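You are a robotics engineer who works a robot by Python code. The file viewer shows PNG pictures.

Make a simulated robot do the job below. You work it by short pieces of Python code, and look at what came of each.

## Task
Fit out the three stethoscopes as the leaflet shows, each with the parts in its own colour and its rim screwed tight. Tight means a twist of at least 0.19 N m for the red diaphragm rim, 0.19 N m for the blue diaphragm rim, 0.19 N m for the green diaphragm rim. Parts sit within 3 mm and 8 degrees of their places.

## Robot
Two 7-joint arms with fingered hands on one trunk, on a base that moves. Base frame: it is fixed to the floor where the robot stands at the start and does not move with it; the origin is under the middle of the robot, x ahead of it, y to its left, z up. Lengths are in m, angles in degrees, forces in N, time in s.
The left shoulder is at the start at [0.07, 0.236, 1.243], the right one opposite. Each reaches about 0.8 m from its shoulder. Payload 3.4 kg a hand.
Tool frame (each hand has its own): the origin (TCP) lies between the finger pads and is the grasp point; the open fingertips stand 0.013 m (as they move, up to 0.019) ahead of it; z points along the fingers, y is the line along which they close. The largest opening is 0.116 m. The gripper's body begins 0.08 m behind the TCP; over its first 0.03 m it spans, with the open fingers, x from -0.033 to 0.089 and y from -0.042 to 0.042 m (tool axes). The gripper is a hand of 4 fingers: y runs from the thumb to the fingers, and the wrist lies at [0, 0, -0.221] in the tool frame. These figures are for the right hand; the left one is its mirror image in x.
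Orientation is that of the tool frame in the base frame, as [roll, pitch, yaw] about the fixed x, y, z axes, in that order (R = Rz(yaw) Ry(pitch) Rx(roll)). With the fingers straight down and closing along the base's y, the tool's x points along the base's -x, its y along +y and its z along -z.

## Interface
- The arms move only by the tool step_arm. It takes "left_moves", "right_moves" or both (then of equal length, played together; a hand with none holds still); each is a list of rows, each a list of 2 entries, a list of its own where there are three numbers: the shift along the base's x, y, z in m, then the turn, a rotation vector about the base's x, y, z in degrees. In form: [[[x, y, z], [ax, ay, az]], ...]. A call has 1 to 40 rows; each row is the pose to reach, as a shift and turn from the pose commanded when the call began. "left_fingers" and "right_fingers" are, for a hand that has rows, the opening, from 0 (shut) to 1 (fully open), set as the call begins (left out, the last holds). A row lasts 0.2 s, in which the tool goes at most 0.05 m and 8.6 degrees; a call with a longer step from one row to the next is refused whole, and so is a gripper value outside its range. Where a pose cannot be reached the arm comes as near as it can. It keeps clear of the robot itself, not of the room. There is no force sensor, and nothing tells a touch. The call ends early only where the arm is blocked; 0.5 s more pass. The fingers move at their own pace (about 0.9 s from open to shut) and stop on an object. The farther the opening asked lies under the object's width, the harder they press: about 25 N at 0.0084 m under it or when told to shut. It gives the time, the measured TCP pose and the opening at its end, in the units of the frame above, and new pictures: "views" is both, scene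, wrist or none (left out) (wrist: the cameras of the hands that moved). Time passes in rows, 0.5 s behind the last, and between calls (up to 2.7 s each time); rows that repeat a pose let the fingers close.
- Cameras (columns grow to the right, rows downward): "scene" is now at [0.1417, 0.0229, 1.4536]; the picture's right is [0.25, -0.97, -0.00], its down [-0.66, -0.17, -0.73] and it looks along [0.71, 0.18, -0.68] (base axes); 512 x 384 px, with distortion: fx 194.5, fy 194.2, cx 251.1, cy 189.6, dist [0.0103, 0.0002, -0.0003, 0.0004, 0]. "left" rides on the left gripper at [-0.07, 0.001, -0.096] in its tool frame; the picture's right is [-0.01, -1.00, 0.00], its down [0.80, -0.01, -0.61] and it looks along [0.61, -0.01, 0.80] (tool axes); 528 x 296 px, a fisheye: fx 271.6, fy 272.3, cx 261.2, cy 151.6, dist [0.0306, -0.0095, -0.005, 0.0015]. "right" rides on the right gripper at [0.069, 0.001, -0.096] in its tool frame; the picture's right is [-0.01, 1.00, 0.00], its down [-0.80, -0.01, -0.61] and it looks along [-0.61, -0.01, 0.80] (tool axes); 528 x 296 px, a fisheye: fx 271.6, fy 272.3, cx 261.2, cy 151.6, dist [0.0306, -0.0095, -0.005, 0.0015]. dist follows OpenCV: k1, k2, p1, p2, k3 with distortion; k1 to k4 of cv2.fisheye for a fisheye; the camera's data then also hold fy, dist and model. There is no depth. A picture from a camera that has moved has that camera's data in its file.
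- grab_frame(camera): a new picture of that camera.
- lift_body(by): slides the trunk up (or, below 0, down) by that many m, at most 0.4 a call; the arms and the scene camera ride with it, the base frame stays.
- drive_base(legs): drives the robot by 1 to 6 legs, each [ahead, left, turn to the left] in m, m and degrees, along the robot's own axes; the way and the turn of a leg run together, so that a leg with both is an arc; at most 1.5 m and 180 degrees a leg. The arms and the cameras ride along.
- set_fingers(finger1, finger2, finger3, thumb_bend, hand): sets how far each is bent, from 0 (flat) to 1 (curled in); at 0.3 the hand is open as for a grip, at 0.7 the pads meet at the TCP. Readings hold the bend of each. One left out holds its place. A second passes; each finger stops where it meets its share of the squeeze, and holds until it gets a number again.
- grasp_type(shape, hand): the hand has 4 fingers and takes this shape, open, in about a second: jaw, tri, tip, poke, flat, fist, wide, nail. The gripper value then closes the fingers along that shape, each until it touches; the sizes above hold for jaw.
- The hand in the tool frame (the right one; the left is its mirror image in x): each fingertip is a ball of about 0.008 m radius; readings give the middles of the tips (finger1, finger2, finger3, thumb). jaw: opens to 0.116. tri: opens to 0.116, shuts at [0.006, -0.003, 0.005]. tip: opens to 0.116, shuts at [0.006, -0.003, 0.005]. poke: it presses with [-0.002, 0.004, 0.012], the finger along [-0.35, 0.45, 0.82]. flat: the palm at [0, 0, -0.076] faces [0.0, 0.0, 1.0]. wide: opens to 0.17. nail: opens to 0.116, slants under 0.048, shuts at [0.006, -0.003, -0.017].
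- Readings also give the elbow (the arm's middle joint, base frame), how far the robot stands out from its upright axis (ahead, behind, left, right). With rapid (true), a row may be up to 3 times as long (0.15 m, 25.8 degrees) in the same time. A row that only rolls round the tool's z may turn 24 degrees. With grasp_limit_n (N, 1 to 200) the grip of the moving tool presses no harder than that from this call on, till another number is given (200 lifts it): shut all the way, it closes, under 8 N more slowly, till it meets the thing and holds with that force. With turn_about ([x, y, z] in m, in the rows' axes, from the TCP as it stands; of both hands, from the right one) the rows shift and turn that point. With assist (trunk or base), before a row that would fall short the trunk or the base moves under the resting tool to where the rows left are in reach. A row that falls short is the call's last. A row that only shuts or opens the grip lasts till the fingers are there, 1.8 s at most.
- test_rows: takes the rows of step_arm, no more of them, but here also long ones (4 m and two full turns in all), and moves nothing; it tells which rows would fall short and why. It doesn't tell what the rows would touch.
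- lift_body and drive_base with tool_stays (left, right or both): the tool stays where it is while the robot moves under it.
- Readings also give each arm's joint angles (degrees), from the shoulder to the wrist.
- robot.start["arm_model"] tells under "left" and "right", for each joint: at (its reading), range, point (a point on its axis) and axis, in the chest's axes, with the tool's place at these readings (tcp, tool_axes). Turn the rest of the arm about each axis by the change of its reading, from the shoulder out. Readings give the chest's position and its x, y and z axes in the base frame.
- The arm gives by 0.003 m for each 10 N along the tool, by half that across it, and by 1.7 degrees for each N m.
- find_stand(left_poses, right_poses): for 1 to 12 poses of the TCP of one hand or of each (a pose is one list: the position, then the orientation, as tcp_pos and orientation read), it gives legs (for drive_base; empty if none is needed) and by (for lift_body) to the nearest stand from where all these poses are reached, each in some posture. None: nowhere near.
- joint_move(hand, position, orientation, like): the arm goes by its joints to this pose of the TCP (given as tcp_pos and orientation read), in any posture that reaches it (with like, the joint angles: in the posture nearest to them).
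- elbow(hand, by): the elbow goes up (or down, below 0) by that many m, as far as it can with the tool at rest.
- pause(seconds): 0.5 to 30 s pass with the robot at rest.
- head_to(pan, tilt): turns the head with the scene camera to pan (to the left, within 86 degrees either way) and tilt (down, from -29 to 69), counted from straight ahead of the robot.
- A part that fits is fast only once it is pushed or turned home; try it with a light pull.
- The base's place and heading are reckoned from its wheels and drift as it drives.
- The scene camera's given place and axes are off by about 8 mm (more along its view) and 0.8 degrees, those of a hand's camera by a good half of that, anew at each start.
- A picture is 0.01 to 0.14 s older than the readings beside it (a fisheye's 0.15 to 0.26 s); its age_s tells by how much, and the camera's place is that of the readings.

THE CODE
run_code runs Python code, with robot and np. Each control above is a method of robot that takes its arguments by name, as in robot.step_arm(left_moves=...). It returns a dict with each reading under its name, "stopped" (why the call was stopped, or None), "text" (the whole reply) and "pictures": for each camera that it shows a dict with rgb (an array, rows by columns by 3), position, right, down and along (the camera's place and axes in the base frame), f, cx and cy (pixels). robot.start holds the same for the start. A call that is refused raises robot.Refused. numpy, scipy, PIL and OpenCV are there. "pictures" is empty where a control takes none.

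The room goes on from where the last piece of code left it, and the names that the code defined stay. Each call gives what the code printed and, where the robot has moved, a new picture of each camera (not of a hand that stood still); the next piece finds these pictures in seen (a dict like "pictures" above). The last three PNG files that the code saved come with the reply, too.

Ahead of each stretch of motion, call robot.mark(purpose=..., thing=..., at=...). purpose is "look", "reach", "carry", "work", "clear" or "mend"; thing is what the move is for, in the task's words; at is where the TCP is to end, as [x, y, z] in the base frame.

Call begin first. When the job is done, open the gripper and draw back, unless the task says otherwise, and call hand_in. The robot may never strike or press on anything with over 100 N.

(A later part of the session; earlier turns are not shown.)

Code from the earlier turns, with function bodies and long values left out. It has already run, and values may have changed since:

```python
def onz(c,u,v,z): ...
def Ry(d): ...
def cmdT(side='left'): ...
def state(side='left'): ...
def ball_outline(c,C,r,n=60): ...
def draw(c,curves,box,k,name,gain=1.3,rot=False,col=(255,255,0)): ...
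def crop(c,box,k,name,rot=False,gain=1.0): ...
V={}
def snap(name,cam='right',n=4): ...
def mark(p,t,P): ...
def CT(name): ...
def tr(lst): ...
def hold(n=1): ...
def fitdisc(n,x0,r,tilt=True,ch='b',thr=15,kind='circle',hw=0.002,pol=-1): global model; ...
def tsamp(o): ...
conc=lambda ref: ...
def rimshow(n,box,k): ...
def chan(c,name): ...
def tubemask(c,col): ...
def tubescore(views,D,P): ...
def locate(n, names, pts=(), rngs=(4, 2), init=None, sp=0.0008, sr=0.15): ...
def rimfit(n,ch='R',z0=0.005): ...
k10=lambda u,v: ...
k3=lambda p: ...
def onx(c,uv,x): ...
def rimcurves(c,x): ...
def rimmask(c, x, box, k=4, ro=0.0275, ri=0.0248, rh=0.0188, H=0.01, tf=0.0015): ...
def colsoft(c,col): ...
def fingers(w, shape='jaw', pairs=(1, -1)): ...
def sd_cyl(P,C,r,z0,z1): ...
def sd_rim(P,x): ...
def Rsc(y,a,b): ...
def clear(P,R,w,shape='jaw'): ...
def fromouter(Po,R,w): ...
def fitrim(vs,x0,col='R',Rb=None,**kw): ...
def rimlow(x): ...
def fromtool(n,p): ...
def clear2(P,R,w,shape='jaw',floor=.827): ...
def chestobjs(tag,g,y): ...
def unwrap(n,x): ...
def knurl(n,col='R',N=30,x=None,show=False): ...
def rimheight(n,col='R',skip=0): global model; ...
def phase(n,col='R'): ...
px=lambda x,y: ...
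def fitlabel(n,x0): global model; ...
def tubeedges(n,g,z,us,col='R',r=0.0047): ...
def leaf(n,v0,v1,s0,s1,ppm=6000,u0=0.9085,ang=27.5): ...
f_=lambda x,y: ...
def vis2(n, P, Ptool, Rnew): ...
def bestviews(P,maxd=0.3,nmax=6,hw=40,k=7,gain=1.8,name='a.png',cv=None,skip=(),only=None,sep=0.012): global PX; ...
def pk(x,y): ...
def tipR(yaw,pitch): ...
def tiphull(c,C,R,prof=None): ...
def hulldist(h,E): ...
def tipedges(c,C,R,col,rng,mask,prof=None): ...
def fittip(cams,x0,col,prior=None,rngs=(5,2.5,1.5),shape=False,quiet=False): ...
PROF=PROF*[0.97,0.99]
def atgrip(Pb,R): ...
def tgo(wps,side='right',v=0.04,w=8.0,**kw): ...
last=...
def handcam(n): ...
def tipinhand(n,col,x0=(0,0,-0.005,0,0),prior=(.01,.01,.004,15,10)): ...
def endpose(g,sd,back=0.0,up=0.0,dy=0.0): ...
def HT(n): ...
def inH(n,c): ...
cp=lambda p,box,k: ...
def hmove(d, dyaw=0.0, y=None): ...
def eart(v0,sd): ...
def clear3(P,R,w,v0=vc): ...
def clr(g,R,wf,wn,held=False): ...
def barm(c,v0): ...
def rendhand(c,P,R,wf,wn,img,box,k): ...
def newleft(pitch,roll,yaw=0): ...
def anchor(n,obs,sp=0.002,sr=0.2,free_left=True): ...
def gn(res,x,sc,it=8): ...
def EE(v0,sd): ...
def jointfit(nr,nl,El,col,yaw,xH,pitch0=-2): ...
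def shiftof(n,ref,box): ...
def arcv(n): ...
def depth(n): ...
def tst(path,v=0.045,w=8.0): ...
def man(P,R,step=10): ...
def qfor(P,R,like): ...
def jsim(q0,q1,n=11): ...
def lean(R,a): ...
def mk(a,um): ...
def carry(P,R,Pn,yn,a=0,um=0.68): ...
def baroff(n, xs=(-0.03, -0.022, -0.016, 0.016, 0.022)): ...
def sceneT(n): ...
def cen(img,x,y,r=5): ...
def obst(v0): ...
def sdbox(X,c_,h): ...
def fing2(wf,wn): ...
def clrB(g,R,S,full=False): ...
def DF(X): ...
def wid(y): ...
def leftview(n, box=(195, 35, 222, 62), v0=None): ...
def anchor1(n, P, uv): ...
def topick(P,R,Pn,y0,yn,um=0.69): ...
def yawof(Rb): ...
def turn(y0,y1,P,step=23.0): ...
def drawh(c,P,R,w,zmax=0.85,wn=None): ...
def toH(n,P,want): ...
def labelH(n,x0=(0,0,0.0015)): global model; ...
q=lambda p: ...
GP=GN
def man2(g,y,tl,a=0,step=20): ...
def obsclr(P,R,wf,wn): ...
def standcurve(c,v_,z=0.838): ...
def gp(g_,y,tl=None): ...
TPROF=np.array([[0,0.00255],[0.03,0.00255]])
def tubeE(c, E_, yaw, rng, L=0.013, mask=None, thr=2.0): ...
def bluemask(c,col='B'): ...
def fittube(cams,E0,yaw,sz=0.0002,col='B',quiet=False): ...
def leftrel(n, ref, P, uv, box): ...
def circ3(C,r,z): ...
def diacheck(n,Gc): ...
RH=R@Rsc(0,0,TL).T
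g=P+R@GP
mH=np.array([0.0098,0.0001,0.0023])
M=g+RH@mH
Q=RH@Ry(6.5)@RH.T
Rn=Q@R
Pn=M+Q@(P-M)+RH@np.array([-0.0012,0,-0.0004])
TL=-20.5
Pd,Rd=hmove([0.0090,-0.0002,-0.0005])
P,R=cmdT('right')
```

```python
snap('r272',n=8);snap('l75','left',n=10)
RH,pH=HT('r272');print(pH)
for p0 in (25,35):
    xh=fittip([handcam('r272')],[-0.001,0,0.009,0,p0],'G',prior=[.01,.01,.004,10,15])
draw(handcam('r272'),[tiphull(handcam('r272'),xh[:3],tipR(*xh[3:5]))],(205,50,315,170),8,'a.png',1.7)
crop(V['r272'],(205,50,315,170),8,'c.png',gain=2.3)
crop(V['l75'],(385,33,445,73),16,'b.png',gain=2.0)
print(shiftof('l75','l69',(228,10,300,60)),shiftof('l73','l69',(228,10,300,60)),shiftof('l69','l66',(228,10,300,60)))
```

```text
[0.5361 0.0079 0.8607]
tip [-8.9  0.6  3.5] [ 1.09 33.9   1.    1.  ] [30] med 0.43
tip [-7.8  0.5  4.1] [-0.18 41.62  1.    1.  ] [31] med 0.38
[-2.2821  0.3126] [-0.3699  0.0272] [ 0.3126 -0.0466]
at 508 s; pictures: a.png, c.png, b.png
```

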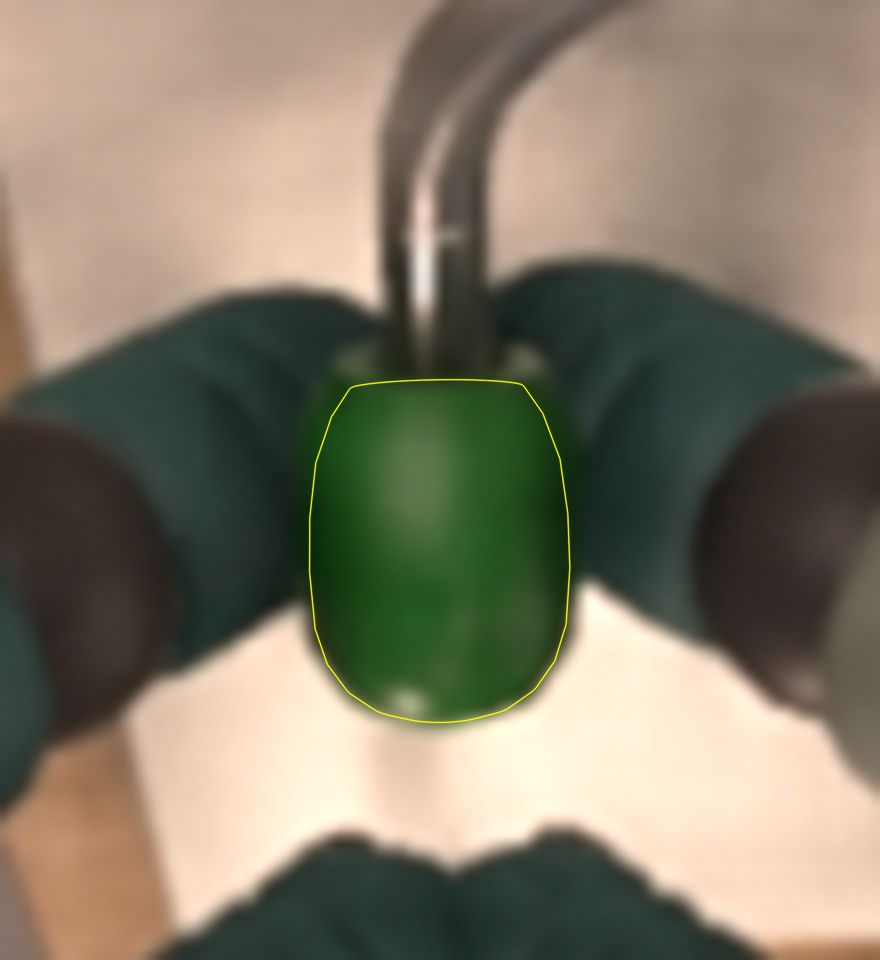

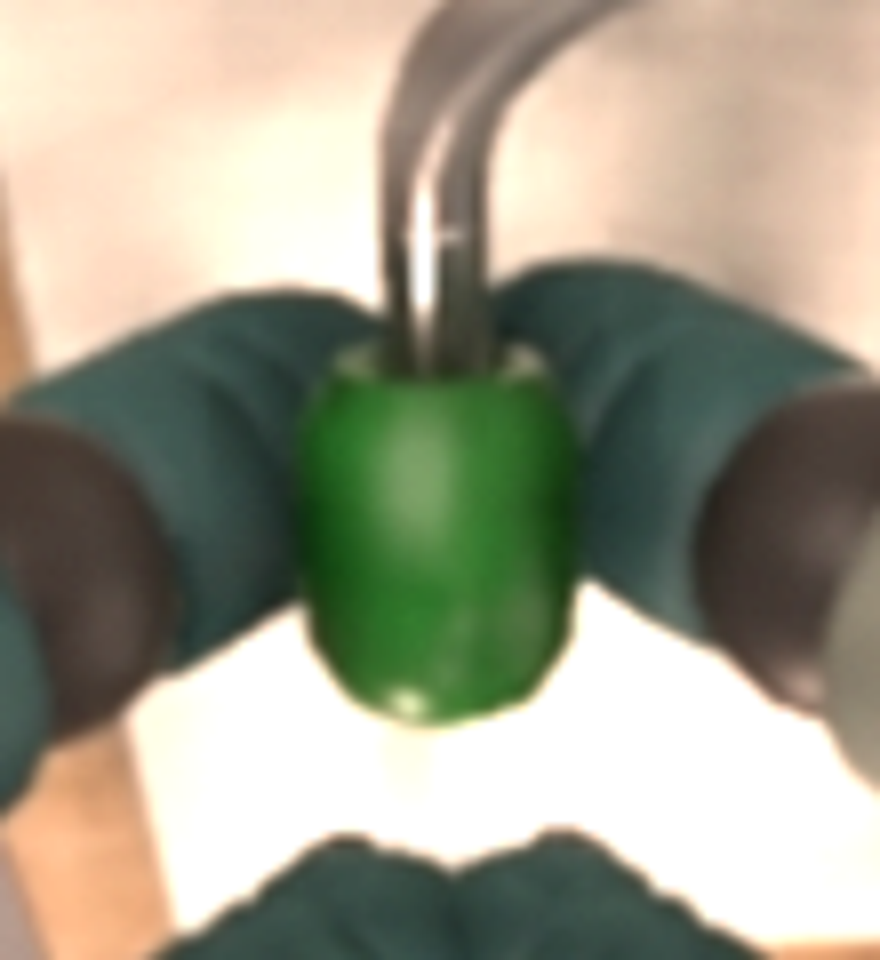

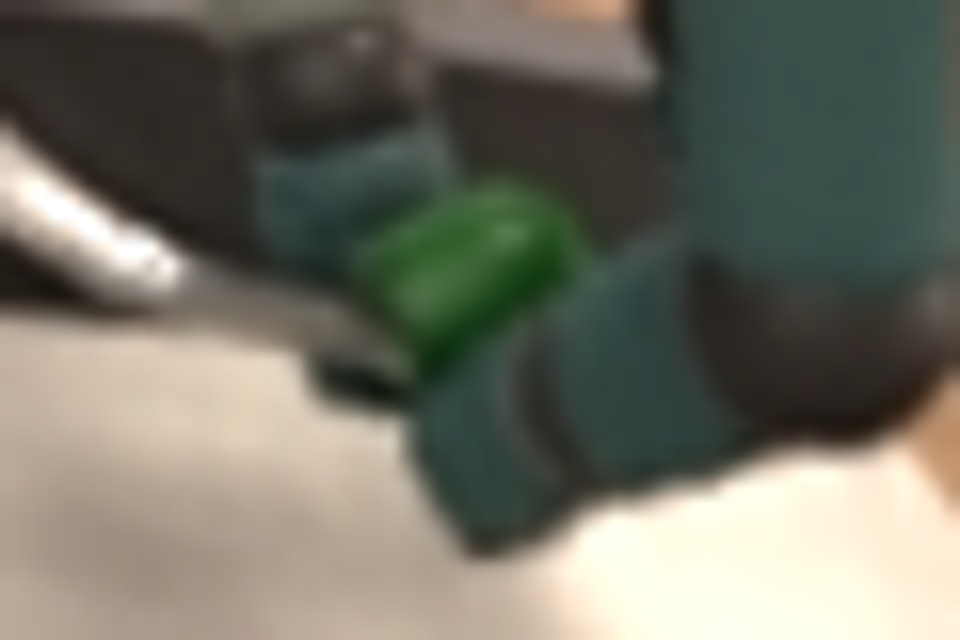

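```python
hc=handcam('r272');print(hc['position'])
for zt in (0.005,0.0065,0.008):
    rg=onz(hc,205+432/8-.5,50+237/8-.5,zt+0.00255);print('axis z',zt,'ring',np.round(rg*1e3,1),'end x',round(rg[0]*1e3-13,1))
for zc in (0.007,0.010,0.013,0.016):
    for p0 in (30,):
        xh=fittip([hc],[-0.008+(zc-0.004)*1.15,0,zc,0,p0],'G',prior=[.01,.01,.0001,10,4],quiet=True);R_=tipR(*xh[3:5]);print('centre',np.round(xh[:3]*1e3,1),np.round(xh[3:5],1),'mouth',np.round((xh[:3]+R_@[0.0087,0,0])*1e3,1))
Rt=Rsc(0,0,TL);print('pads in H',np.round((np.array(last['right_fingertips'])-GP)@Rt.T*1e3,1).tolist())
# left view, anchored on the tube end
EG_L=np.array([0.5360,0.0140,0.8672]);uvGL=(380+393/12-.5,25+340/12-.5)
print(leftrel('l67','l67',EG_L,uvGL,None),leftrel('l75','l67',EG_L,uvGL,(228,10,300,60)))
cl=CT('l75');RH,pH=HT('r272')
cur_=[tiphull(cl,EG_L,tipR(90,0),np.array([[0,.00255],[.016,.00255]]))]
Ct=EG_L+[0,0.001,0.0005]-tipR(90,35)@[0.0087,0,0];print(Ct,RH.T@(Ct-pH),RH.T@(EG_L-pH))
cur_.append(tiphull(cl,Ct,tipR(90,35)))
for f_ in (0,3): cur_.append(ball_outline(cl,RH@(Rt@(np.array(last['right_fingertips'][f_])-GP))+pH,0.008))
draw(cl,cur_,(385,33,445,73),16,'b.png',2.0)
c=CT('r272');draw(c,[tiphull(c,Ct,tipR(90,35)),tiphull(c,EG_L,tipR(90,0),np.array([[0,.00255],[.013,.00255]]))],(205,50,315,170),8,'a.png',1.7)
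```

```text
[ 0.0821 -0.0007  0.0769]
axis z 0.005 ring [18.   0.4  7.6] end x 5.0
axis z 0.0065 ring [19.4  0.3  9.1] end x 6.4
axis z 0.008 ring [20.8  0.3 10.6] end x 7.8
centre [-3.8  0.6  7. ] [-0.9 28.6] mouth [3.8 0.5 2.8]
centre [ 0.   0.1 10. ] [ 9.3 29.7] mouth [7.5 1.3 5.7]
centre [ 4.1 -0.6 13. ] [ 1.7 29.9] mouth [11.6 -0.4  8.7]
centre [ 3.9 -1.1 16. ] [ 9.8 29.1] mouth [11.4  0.2 11.8]
pads in H [[1.3, -6.9, 1.5], [-34.6, -4.7, 16.0], [-34.6, 5.6, 16.7], [-1.1, 8.9, 2.3]]
[-0.86   -2.6184] [-3.0583 -2.2246]
[0.536  0.0079 0.8727] [-0.0001  0.0002  0.012 ] [0.0061 0.0002 0.0066]
at 508 s; pictures: b.png, a.png
```

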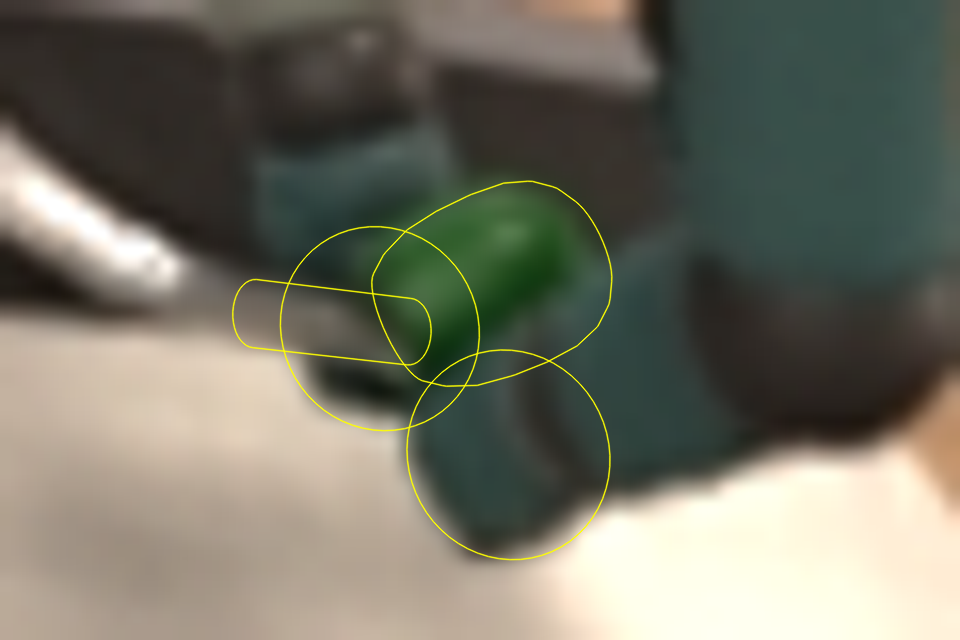

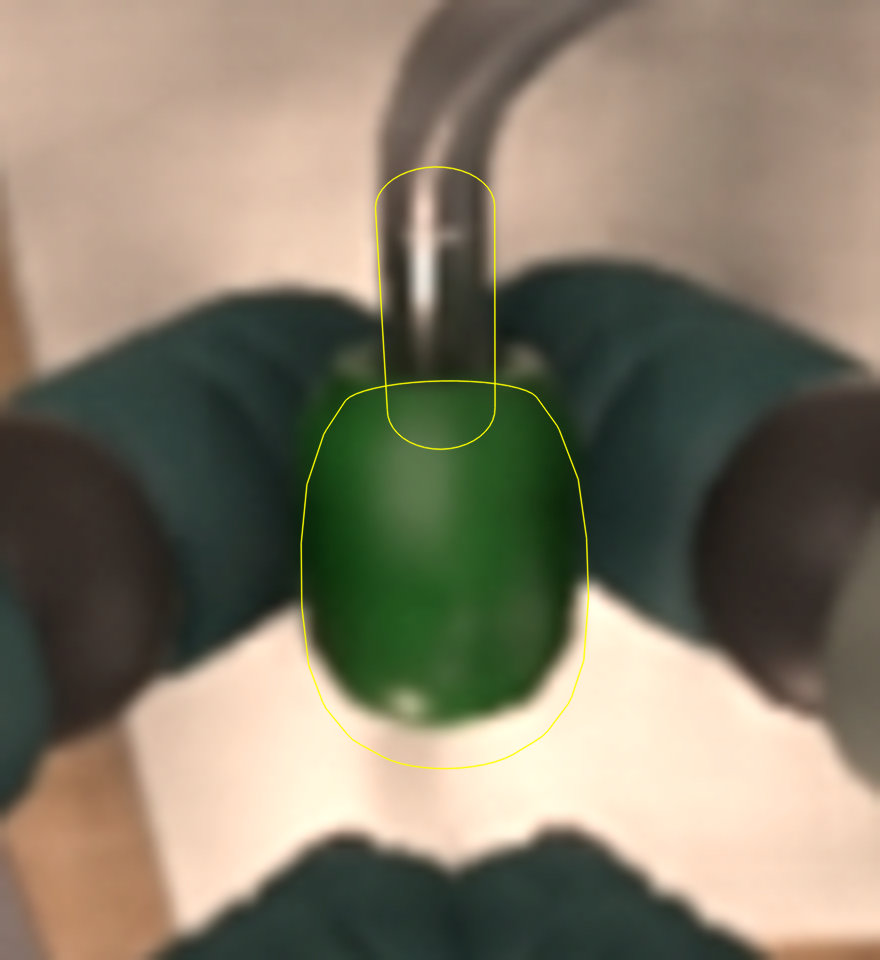

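```python
Pd,Rd=hmove([-0.0083,0.0,-0.0030]);P,R=cmdT('right')
mark('mend','green ear tip',Pd)
tgo([(Pd,Rd)],v=0.003)
c=snap('r273');print(last['right_fingertips'],HT('r273')[1])
snap('l76','left',n=10)
crop(V['r273'],(205,50,315,170),8,'a.png',gain=1.9)
crop(V['l76'],(385,33,445,73),16,'b.png',gain=2.0)
```

```text
t 509.3 stopped None tcpT [ 0.5354 -0.0104  0.8714] err mm [-0.6 -1.9 -1.6] rot err [-0.3  -0.09 -0.26] w 0.0077 q [-16.3, 45.6, -37.8, 124.3, 19.4, -102.1, 83.4] elb [ 0.4917 -0.2198  1.1513] chest [0.2321 0.1065 1.3527]
[[0.0193, 0.0058, 0.0029], [-0.019, 0.0052, 0.0021], [-0.0193, -0.0051, 0.0015], [0.0176, -0.0075, 0.0014]] [0.5346 0.006  0.8604]
at 509 s; pictures: scene, a.png, b.png
```

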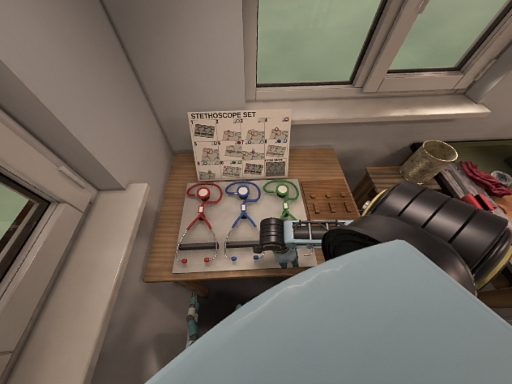

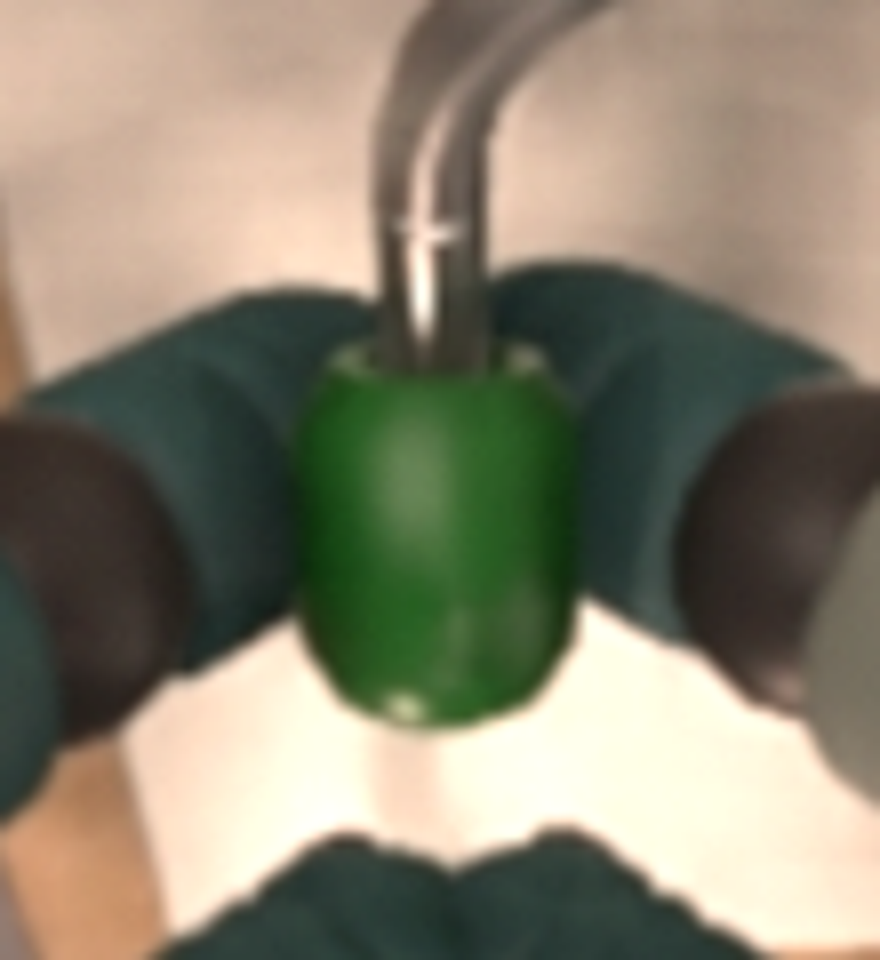

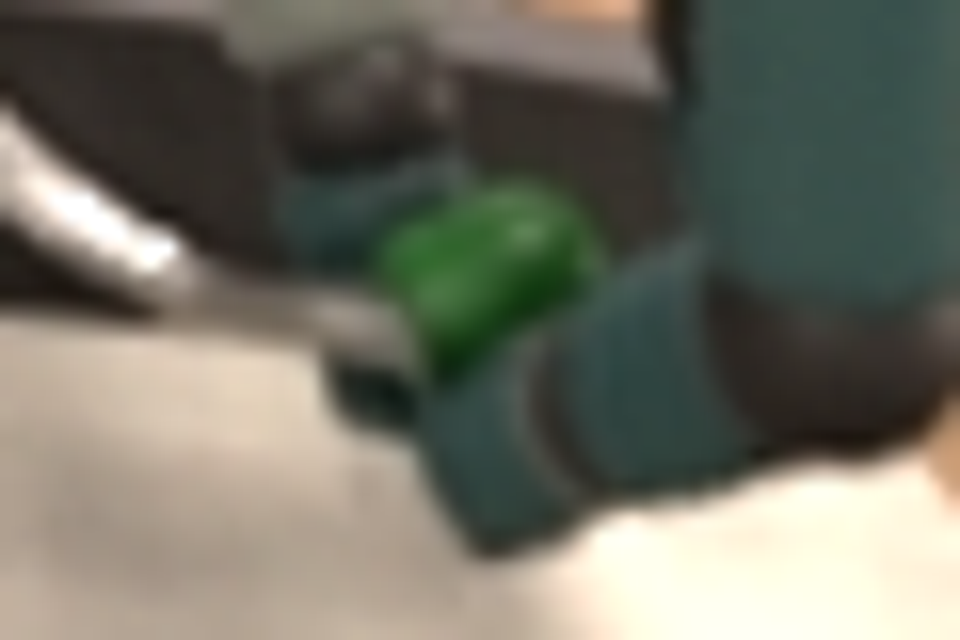

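```python
state('right')
snap('r274');snap('l77','left')
crop(V['r274'],(205,20,315,140),8,'a.png')
crop(V['l77'],(392,38,442,68),18,'b.png')
crop(V['r274'],(0,0,528,296),2,'c.png')
print(PROF)
print(V['r274']['tips'])
```

```text
t 509.3 stopped None tcpT [ 0.5354 -0.0104  0.8714] err mm [-0.6 -1.9 -1.6] rot err [-0.3  -0.09 -0.26] w 0.0077 q [-16.3, 45.6, -37.8, 124.3, 19.4, -102.1, 83.4] elb [ 0.4917 -0.2198  1.1513] chest [0.2321 0.1065 1.3527]
[[-0.0087  0.0025]
 [-0.0082  0.0039]
 [-0.0073  0.0051]
 [-0.0058  0.0061]
 [-0.0039  0.0067]
 [-0.001   0.0069]
 [ 0.0019  0.0068]
 [ 0.0049  0.0064]
 [ 0.0073  0.0055]
 [ 0.0087  0.0046]]
[[ 0.0193  0.0058  0.0029]
 [-0.019   0.0052  0.0021]
 [-0.0193 -0.0051  0.0015]
 [ 0.0176 -0.0075  0.0014]]
at 509 s; pictures: a.png, b.png, c.png
```

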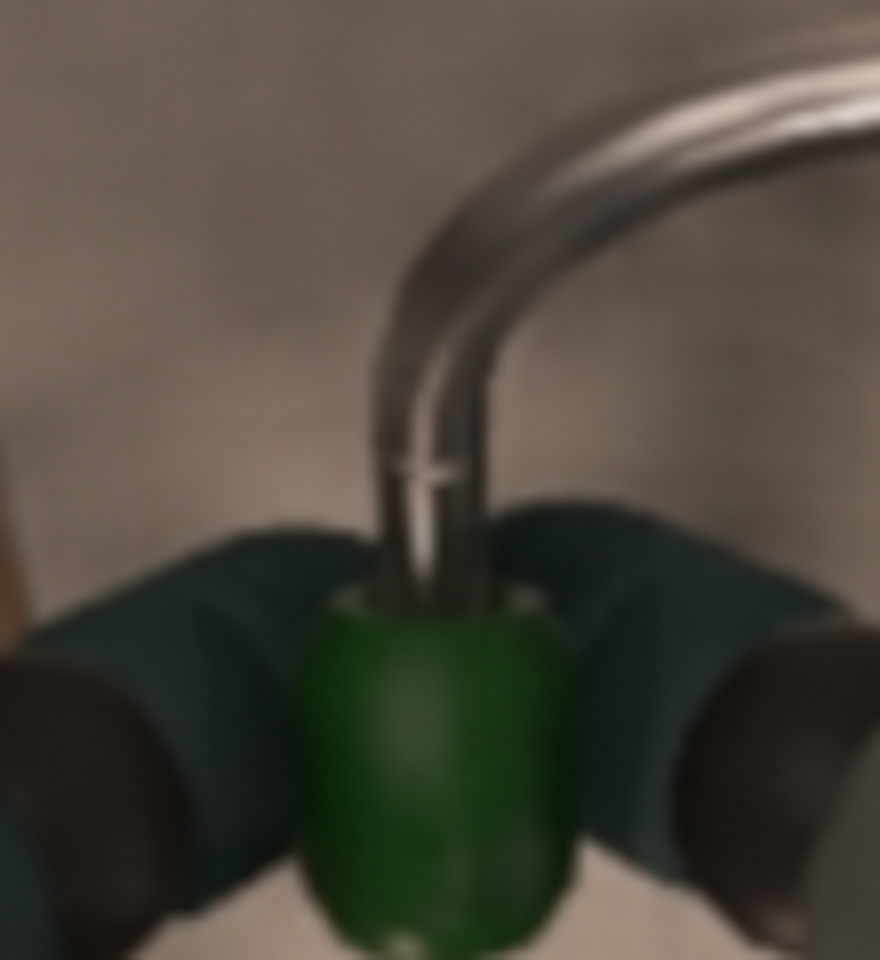

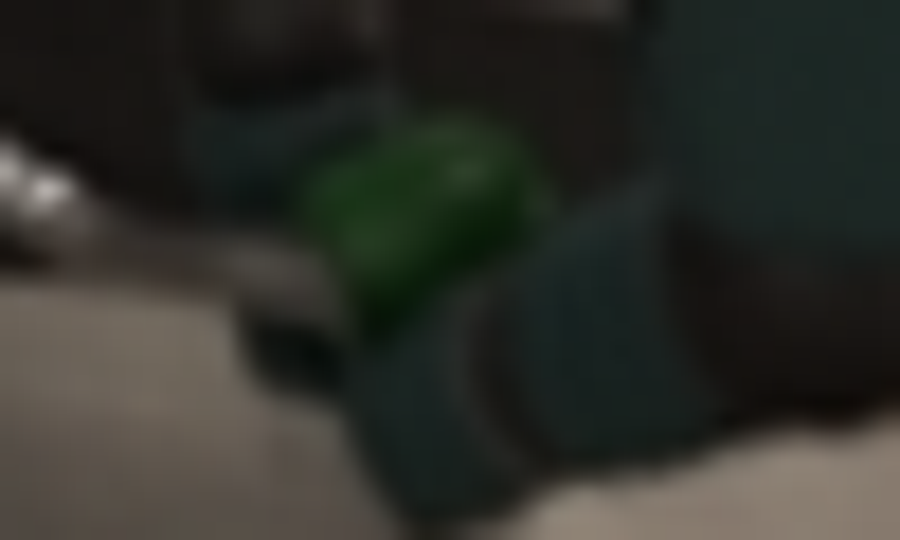

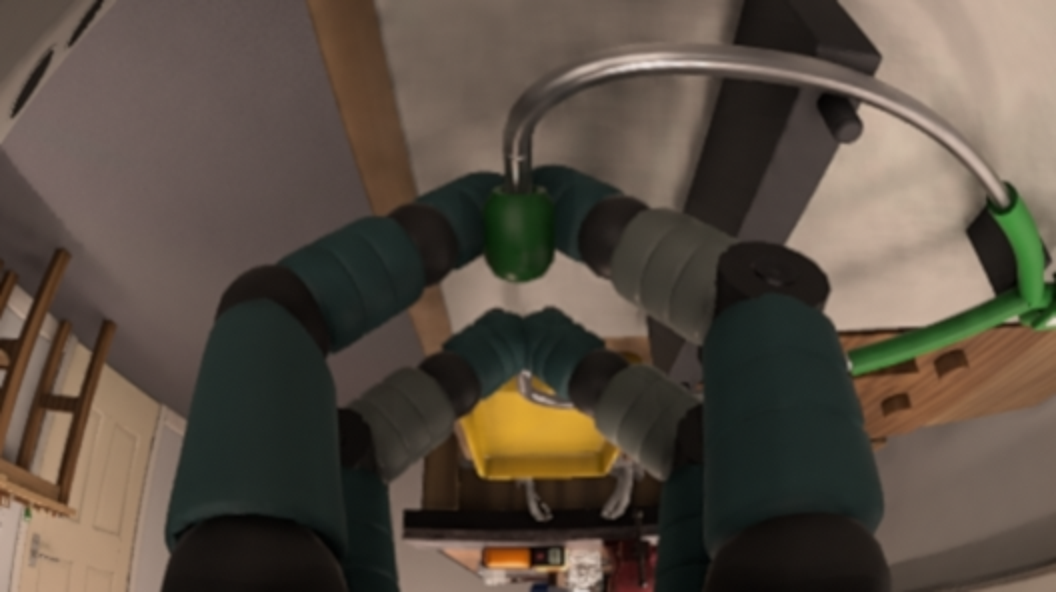

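```python
print(EG_L,uvGL)
for n in ['r268','r269','r270','r271','r272','r273','r274']:
    print(n,np.round(V[n]['tips'][[0,3]]*1e3,1).tolist(),np.round(HT(n)[1]*1e3,1))
```

```text
[0.536  0.014  0.8672] (412.25, 52.83333333333333)
r268 [[18.5, 12.7, 4.7], [18.3, -13.1, 5.0]] [535.5   5.6 864.7]
r269 [[19.1, 12.0, 5.1], [18.0, -12.1, 3.7]] [534.9   5.7 866. ]
r270 [[19.1, 12.0, 5.1], [18.0, -12.1, 3.7]] [535.8   7.  865.3]
r271 [[19.7, 7.4, 3.1], [17.2, -8.4, 3.2]] [536.1   7.9 860.7]
r272 [[19.7, 7.4, 3.1], [17.2, -8.4, 3.2]] [536.1   7.9 860.7]
r273 [[19.3, 5.8, 2.9], [17.6, -7.5, 1.4]] [534.6   6.  860.4]
r274 [[19.3, 5.8, 2.9], [17.6, -7.5, 1.4]] [534.6   6.  860.4]
at 509 s; pictures: none, as the robot has not moved
```

```python
print(leftrel('l77','l67',EG_L,uvGL,(228,10,300,60)))
cl=CT('l77');cr=CT('r274')
RH,pH=HT('r274');Rt=RH@Rsc(0,0,TL)
tips=V['r274']['tips']
balls=[pH+Rt@(t-GP) for t in tips]
print(np.round(np.array(balls)*1e3,1))
print('H', np.round((tips-GP)@Rsc(0,0,TL).T*1e3,1))
tube=lambda c,E,yaw=90,pit=0:tiphull(c,E,tipR(yaw,pit),TPROF)
Ct=pH+RH@np.array([0.0017,0.0002,0.0105])
cs=lambda c:[ball_outline(c,balls[0],0.008),ball_outline(c,balls[3],0.008),tube(c,EG_L),tiphull(c,Ct,tipR(90,30))]
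draw(cl,cs(cl),(385,30,450,78),14,'a.png',2.0)
draw(cr,cs(cr),(205,40,315,150),8,'b.png',2.0)
draw(cl,[],(385,30,450,78),14,'c.png',2.6)
print(cl['position'],cr['position'])
```

```text
[-1.2804 -2.5073]
[[539.9   7.  862.2]
 [539.3 -28.5 876.6]
 [529.  -28.6 877.3]
 [526.6   6.  864.2]]
H [[  1.   -5.3   1.9]
 [-34.6  -4.7  16. ]
 [-34.6   5.6  16.7]
 [ -0.1   8.    3.9]]
[0.3223 0.2556 1.0167] [0.5354 0.0886 0.9367]
at 509 s; pictures: a.png, b.png, c.png
```

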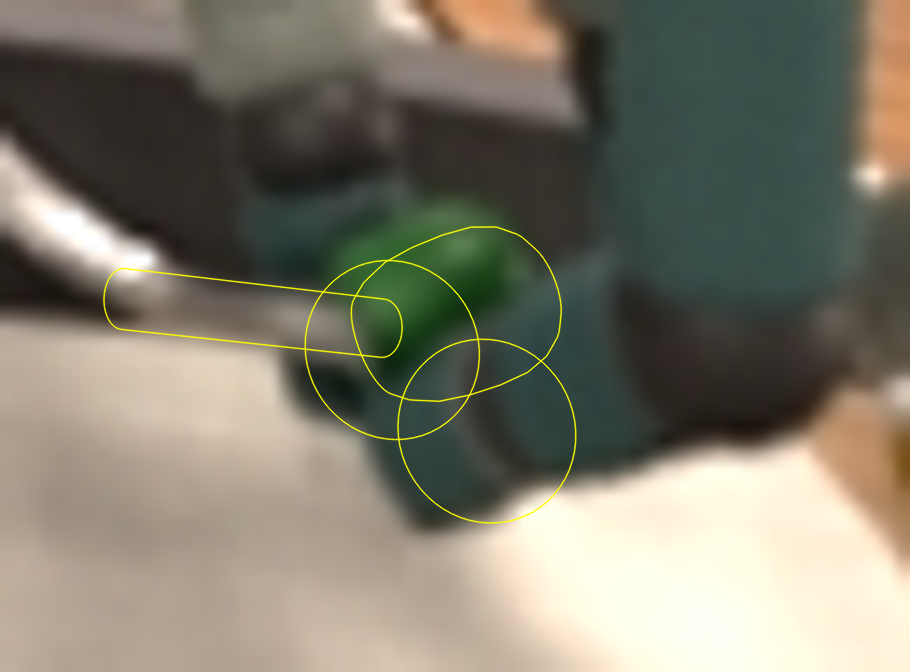

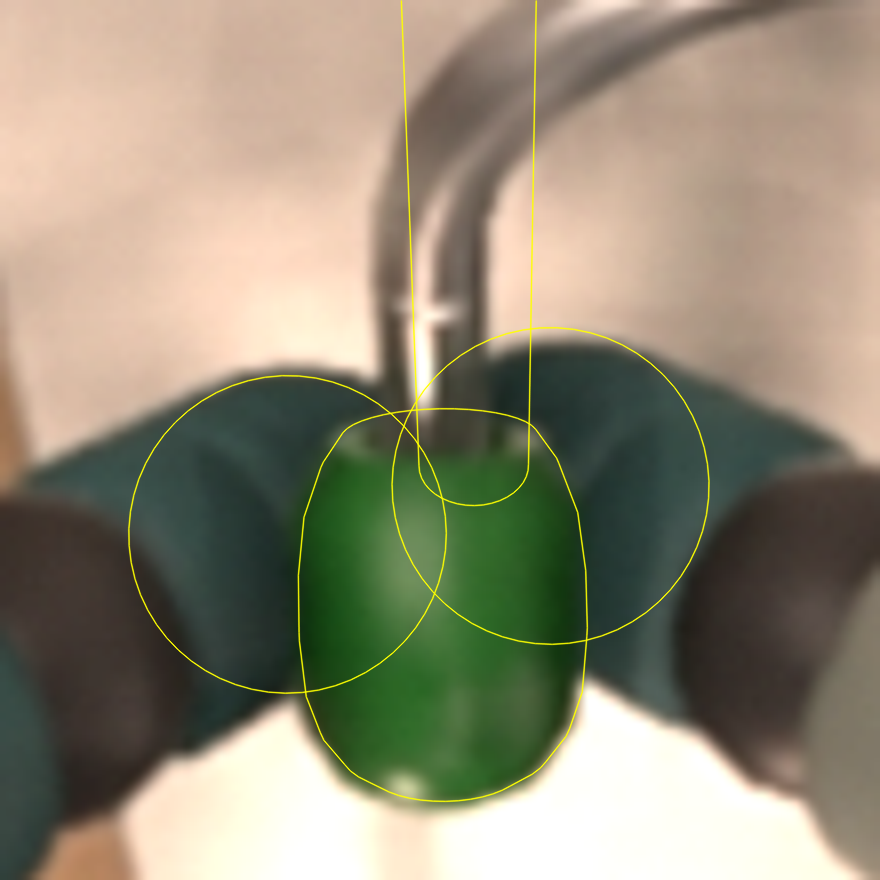

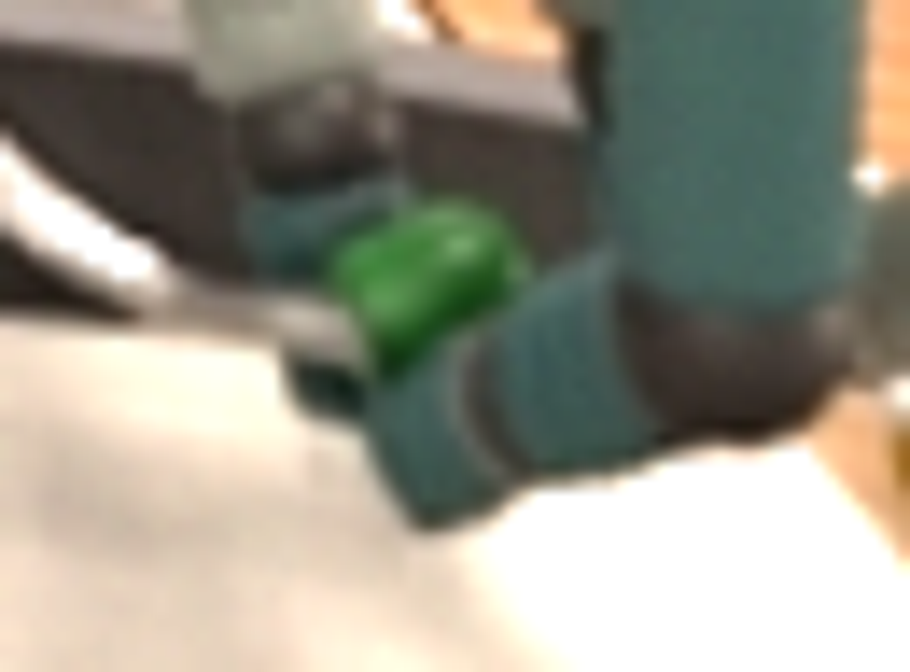

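```python
for i in range(236,275):
    n='r%d'%i
    if n in V and V[n].get('tips') is not None:
        t=V[n]['tips']*1e3
        print(n,'near gap %.1f'%(t[0,1]-t[3,1]-16),'mid %.1f'%((t[0,1]+t[3,1])/2),'z',t[0,2].round(1),t[3,2].round(1),'far gap %.1f'%(t[1,1]-t[2,1]-16),'pads',np.round(HT(n)[1]*1e3,1))
print(last['text'])
```

```text
r236 near gap 43.5 mid -0.1 z 5.1 4.3 far gap 44.1 pads [ 845.4 -243.7  836.6]
r237 near gap 43.5 mid -0.1 z 5.1 4.3 far gap 43.5 pads [ 844.  -242.4  850.9]
r238 near gap 43.5 mid -0.1 z 5.1 4.3 far gap 43.5 pads [817.9 -42.5 884.5]
r239 near gap 43.5 mid -0.1 z 5.1 4.3 far gap 42.9 pads [817.4 -41.3 874.1]
r240 near gap 43.5 mid -0.1 z 5.1 4.3 far gap 43.4 pads [817.4 -41.8 868.6]
r241 near gap 43.1 mid -0.3 z 4.2 4.0 far gap 40.5 pads [827.5 -35.6 866.5]
r242 near gap 47.9 mid 0.4 z 4.1 4.9 far gap 48.2 pads [820.3 -43.6 866.3]
r243 near gap 40.5 mid -0.8 z 4.0 4.1 far gap 41.8 pads [826.7 -37.4 864.8]
r244 near gap 47.8 mid -0.2 z 4.5 3.6 far gap 47.4 pads [805.6  -4.8 866.7]
r245 near gap 41.5 mid 0.1 z 5.0 3.7 far gap 41.2 pads [831.9 -16.7 865.4]
r246 near gap 40.4 mid -0.5 z 4.8 3.7 far gap 41.2 pads [832.6 -22.3 866.4]
r247 near gap 47.7 mid -0.7 z 4.4 4.8 far gap 48.2 pads [828.2 -25.3 893. ]
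r248 near gap 27.8 mid -0.2 z 3.2 4.8 far gap 27.8 pads [ 678.9 -159.   858.6]
r249 near gap 27.8 mid -0.2 z 3.2 4.8 far gap 27.8 pads [ 681.  -156.9  840.3]
r250 near gap 18.2 mid -0.7 z 4.8 4.4 far gap 8.2 pads [ 678.9 -159.   838.9]
r251 near gap 19.6 mid 0.0 z 4.3 4.4 far gap 11.3 pads [731.5 -23.2 888.7]
r252 near gap 19.6 mid 0.0 z 4.3 4.4 far gap 14.6 pads [732.1 -22.  877.1]
r253 near gap 17.7 mid 0.4 z 3.9 3.9 far gap -4.1 pads [732.1 -22.4 872.4]
r254 near gap 18.0 mid 1.0 z 5.1 4.0 far gap -2.0 pads [730.8 -21.4 876.9]
r255 near gap 25.7 mid -0.3 z 5.0 4.0 far gap 24.9 pads [733.1 -25.8 900.7]
r256 near gap 25.7 mid -0.3 z 5.0 4.0 far gap 26.0 pads [ 632.5 -273.4  856.6]
r257 near gap 15.2 mid 0.1 z 5.2 5.4 far gap 11.9 pads [ 630.5 -272.8  837.4]
r258 near gap 15.2 mid 0.1 z 5.2 5.4 far gap 11.9 pads [ 630.6 -272.8  837.4]
r259 near gap 11.2 mid 0.0 z 3.6 4.8 far gap 10.9 pads [ 630.4 -272.9  836.7]
r260 near gap 11.2 mid 0.0 z 3.6 4.8 far gap 10.9 pads [ 630.4 -272.9  836.7]
r261 near gap 11.2 mid 0.0 z 3.6 4.8 far gap 10.5 pads [ 725.9 -223.8  850.3]
r262 near gap 16.7 mid 0.1 z 4.4 3.7 far gap 17.3 pads [ 725.8 -224.7  844.8]
r263 near gap 9.6 mid 0.1 z 3.9 4.2 far gap 0.4 pads [ 725.3 -224.8  845. ]
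r264 near gap 9.5 mid -0.5 z 4.0 4.3 far gap -1.7 pads [534.7  -6.7 882.3]
r265 near gap 9.3 mid -1.1 z 6.0 4.0 far gap -0.6 pads [537.6  -2.9 866.1]
r266 near gap 9.8 mid -0.2 z 4.7 5.0 far gap 0.9 pads [536.4   1.1 864.2]
r267 near gap 9.8 mid -0.2 z 4.7 5.0 far gap 4.5 pads [535.7   3.2 865.1]
r268 near gap 9.8 mid -0.2 z 4.7 5.0 far gap 4.5 pads [535.5   5.6 864.7]
r269 near gap 8.1 mid -0.0 z 5.1 3.7 far gap -3.3 pads [534.9   5.7 866. ]
r270 near gap 8.1 mid -0.0 z 5.1 3.7 far gap -3.3 pads [535.8   7.  865.3]
r271 near gap -0.2 mid -0.5 z 3.1 3.2 far gap -5.7 pads [536.1   7.9 860.7]
r272 near gap -0.2 mid -0.5 z 3.1 3.2 far gap -5.7 pads [536.1   7.9 860.7]
r273 near gap -2.7 mid -0.9 z 2.9 1.4 far gap -5.7 pads [534.6   6.  860.4]
r274 near gap -2.7 mid -0.9 z 2.9 1.4 far gap -5.7 pads [534.6   6.  860.4]
time_s: 509.3
left_tcp_pos: [0.3207, 0.3171, 0.9193]
left_orientation: [-162.8, 71.0, -160.7]
left_gripper_width: 0.116
left_shape: jaw
left_bend: [0.3, 0.3, 0.3, 0.3]
left_fingertips: [[-0.0191, 0.0656, 0.0046], [0.0192, 0.066, 0.004], [0.0191, -0.0658, 0.0049], [-0.019, -0.0658, 0.0051]]
left_joint angles: [-57.8, 13.0, -21.0, 112.0, -59.1, 22.7, 133.9]
left_elbow: [-0.1155, 0.2511, 1.1872]
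right_tcp_pos: [0.5209, 0.124, 0.8714]
right_orientation: [179.9, 20.8, 104.2]
right_gripper_width: 0.0077
right_shape: jaw
right_bend: [0.72, 0.72, 0.72, 0.68]
right_fingertips: [[0.0193, 0.0058, 0.0029], [-0.019, 0.0052, 0.0021], [-0.0193, -0.0051, 0.0015], [0.0176, -0.0075, 0.0014]]
right_joint angles: [-16.3, 45.6, -37.8, 124.3, 19.4, -102.1, 83.4]
right_elbow: [0.5311, -0.0897, 1.1513]
right joints allow a turn about the tool's z of: [140.0, -280.0]
trunk travel left (down, up): [-0.86, 0.08]
robot x, y, heading: [0.1927, 0.1609, 47.9]
stands out: [0.288, 0.263, 0.348, 0.496]
chest position: [0.198, 0.1612, 1.3527]
chest axes: [[0.6715, 0.741, 0.0005], [-0.741, 0.6715, 0.0024], [0.0015, -0.002, 1.0]]
head pan, tilt: [-35.9, 55.1]
at 509 s; pictures: none, as the robot has not moved
```

```python
P,R=cmdT('right');mark('mend','green ear tip',P)
tgo(hold(2),f=0.0085/0.116,grasp_limit_n=6)
snap('r275');snap('l78','left')
print(leftrel('l78','l67',EG_L,uvGL,(228,10,300,60)))
def gaps(n):
    t=V[n]['tips']*1e3
    print(n,'near gap %.1f'%(t[0,1]-t[3,1]-16),'mid %.1f'%((t[0,1]+t[3,1])/2),'z',t[0,2].round(1),t[3,2].round(1),'far gap %.1f'%(t[1,1]-t[2,1]-16),'pads',np.round(HT(n)[1]*1e3,1))
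gaps('r275')
draw(CT('l78'),[tube(CT('l78'),EG_L)],(385,30,450,78),14,'a.png',2.4)
draw(V['r275'],[],(205,20,315,140),8,'b.png',1.6)
```

```text
t 510.3 stopped None tcpT [ 0.5359 -0.0086  0.872 ] err mm [-0.1 -0.1 -1. ] rot err [-0.   -0.09 -0.16] w 0.0096 q [-16.3, 45.7, -37.7, 124.6, 19.6, -102.0, 83.4] elb [ 0.4877 -0.2214  1.1506] chest [0.2315 0.1084 1.353 ]
[-1.1019 -2.5313]
r275 near gap 2.9 mid -0.9 z 3.7 3.2 far gap -1.5 pads [536.3   7.7 860.5]
at 510 s; pictures: scene, a.png, b.png
```

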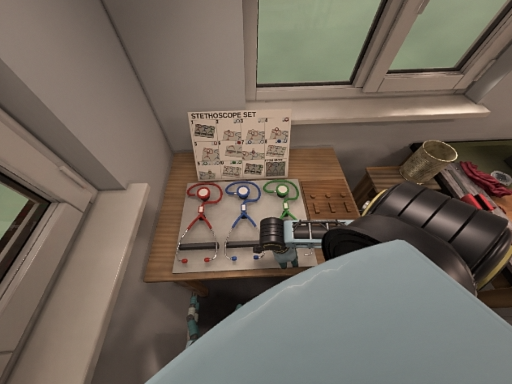

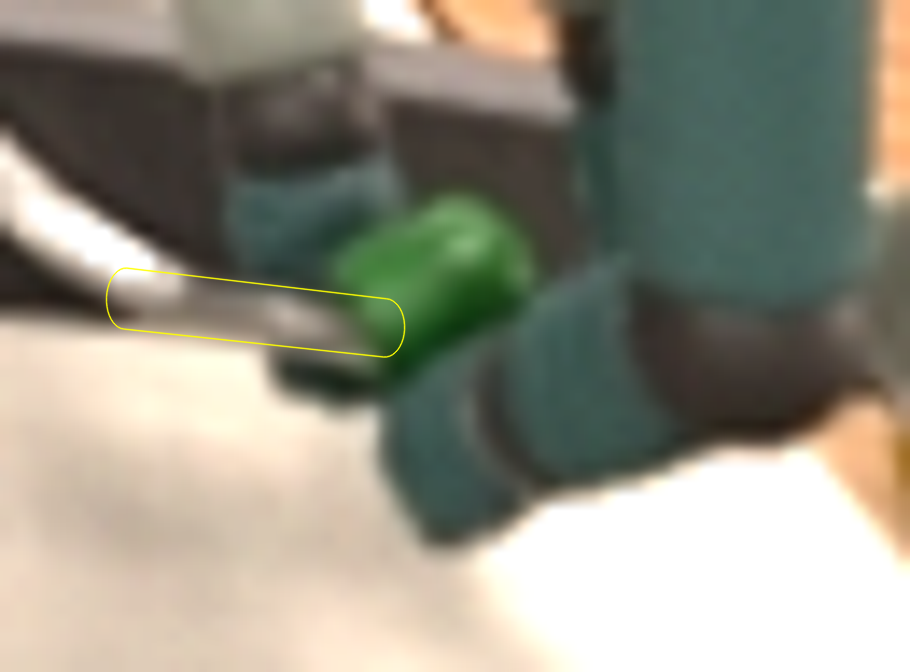

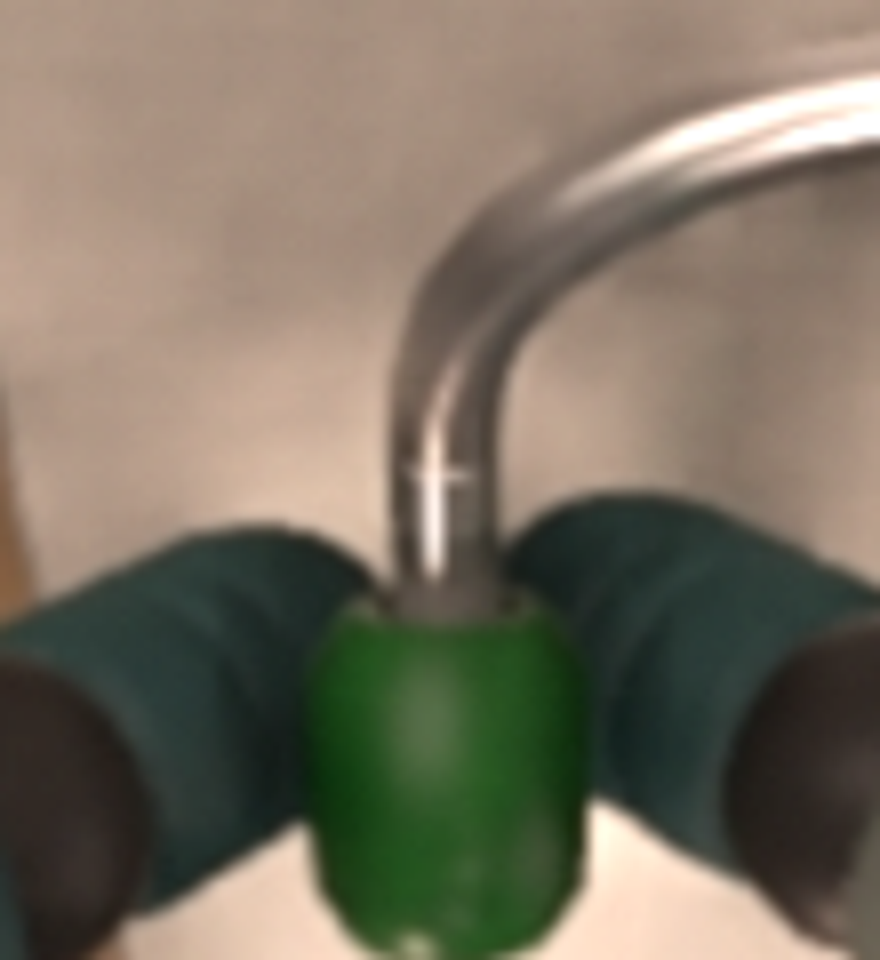

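```python
wp=hmove([0,0,0.0013]);mark('mend','green ear tip',wp[0])
tgo([wp,wp],f=0.0116/0.116,grasp_limit_n=6)
snap('r276');snap('l79','left')
print(leftrel('l79','l67',EG_L,uvGL,(228,10,300,60)))
gaps('r276')
draw(CT('l79'),[tube(CT('l79'),EG_L)],(385,30,450,78),14,'a.png',2.4)
draw(V['r276'],[],(205,20,315,160),7,'b.png',1.6)
```

```text
t 511.3 stopped None tcpT [ 0.5363 -0.009   0.8721] err mm [ 0.3 -0.5 -2.2] rot err [-0.1  -0.19  0.07] w 0.0129 q [-16.2, 45.7, -37.7, 124.6, 19.6, -102.1, 83.3] elb [ 0.4877 -0.2214  1.1506] chest [0.2317 0.1082 1.353 ]
[-1.3576 -2.4884]
r276 near gap 3.1 mid -0.2 z 2.8 2.3 far gap -1.3 pads [536.6   7.4 860.6]
at 511 s; pictures: scene, right, a.png, b.png
```

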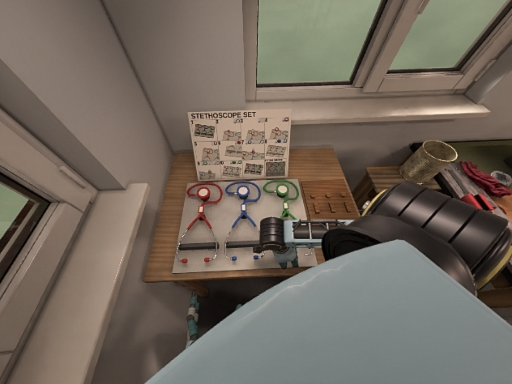

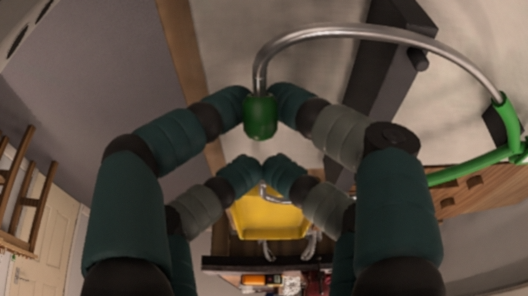

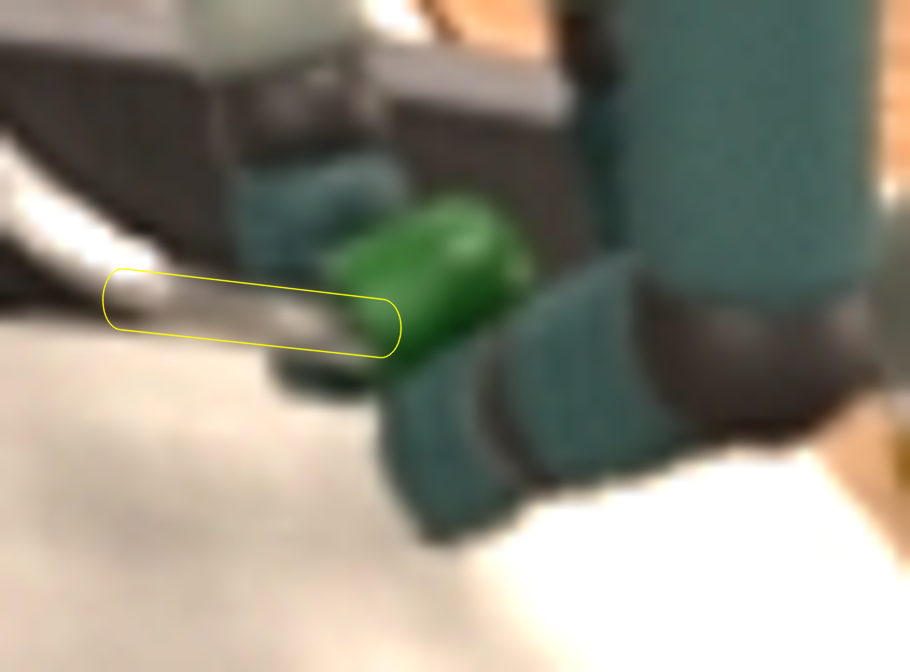

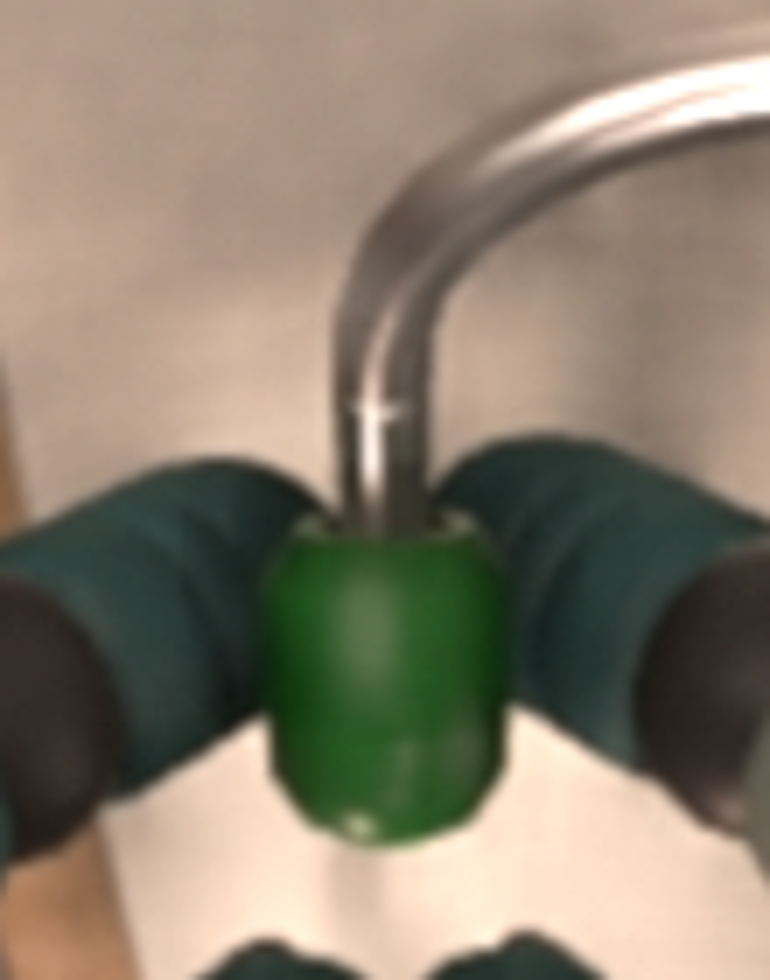

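```python
wp=hmove([-0.0008,0,0.003]);mark('mend','green ear tip',wp[0])
tgo(hold(2)+[wp+(0.001,),wp],grasp_limit_n=1)
snap('r277');snap('l80','left')
print(leftrel('l80','l67',EG_L,uvGL,(228,10,300,60)))
gaps('r277');print(last['right_bend'])
draw(CT('l80'),[tube(CT('l80'),EG_L)],(385,30,450,78),14,'a.png',2.4)
draw(V['r277'],[],(205,20,315,160),7,'b.png',1.6)
```

```text
t 513.0 stopped None tcpT [ 0.5354 -0.0091  0.8749] err mm [-0.6  0.1 -2.4] rot err [-0.2  -0.19  0.07] w 0.0111 q [-16.4, 46.0, -37.4, 125.2, 19.9, -102.5, 83.4] elb [ 0.4931 -0.2248  1.1509] chest [0.2319 0.1082 1.353 ]
[-1.4928 -2.4688]
r277 near gap 1.5 mid -0.4 z 3.1 2.3 far gap -0.7 pads [535.4   6.5 864.3]
[0.7, 0.71, 0.71, 0.67]
at 513 s; pictures: scene, a.png, b.png
```

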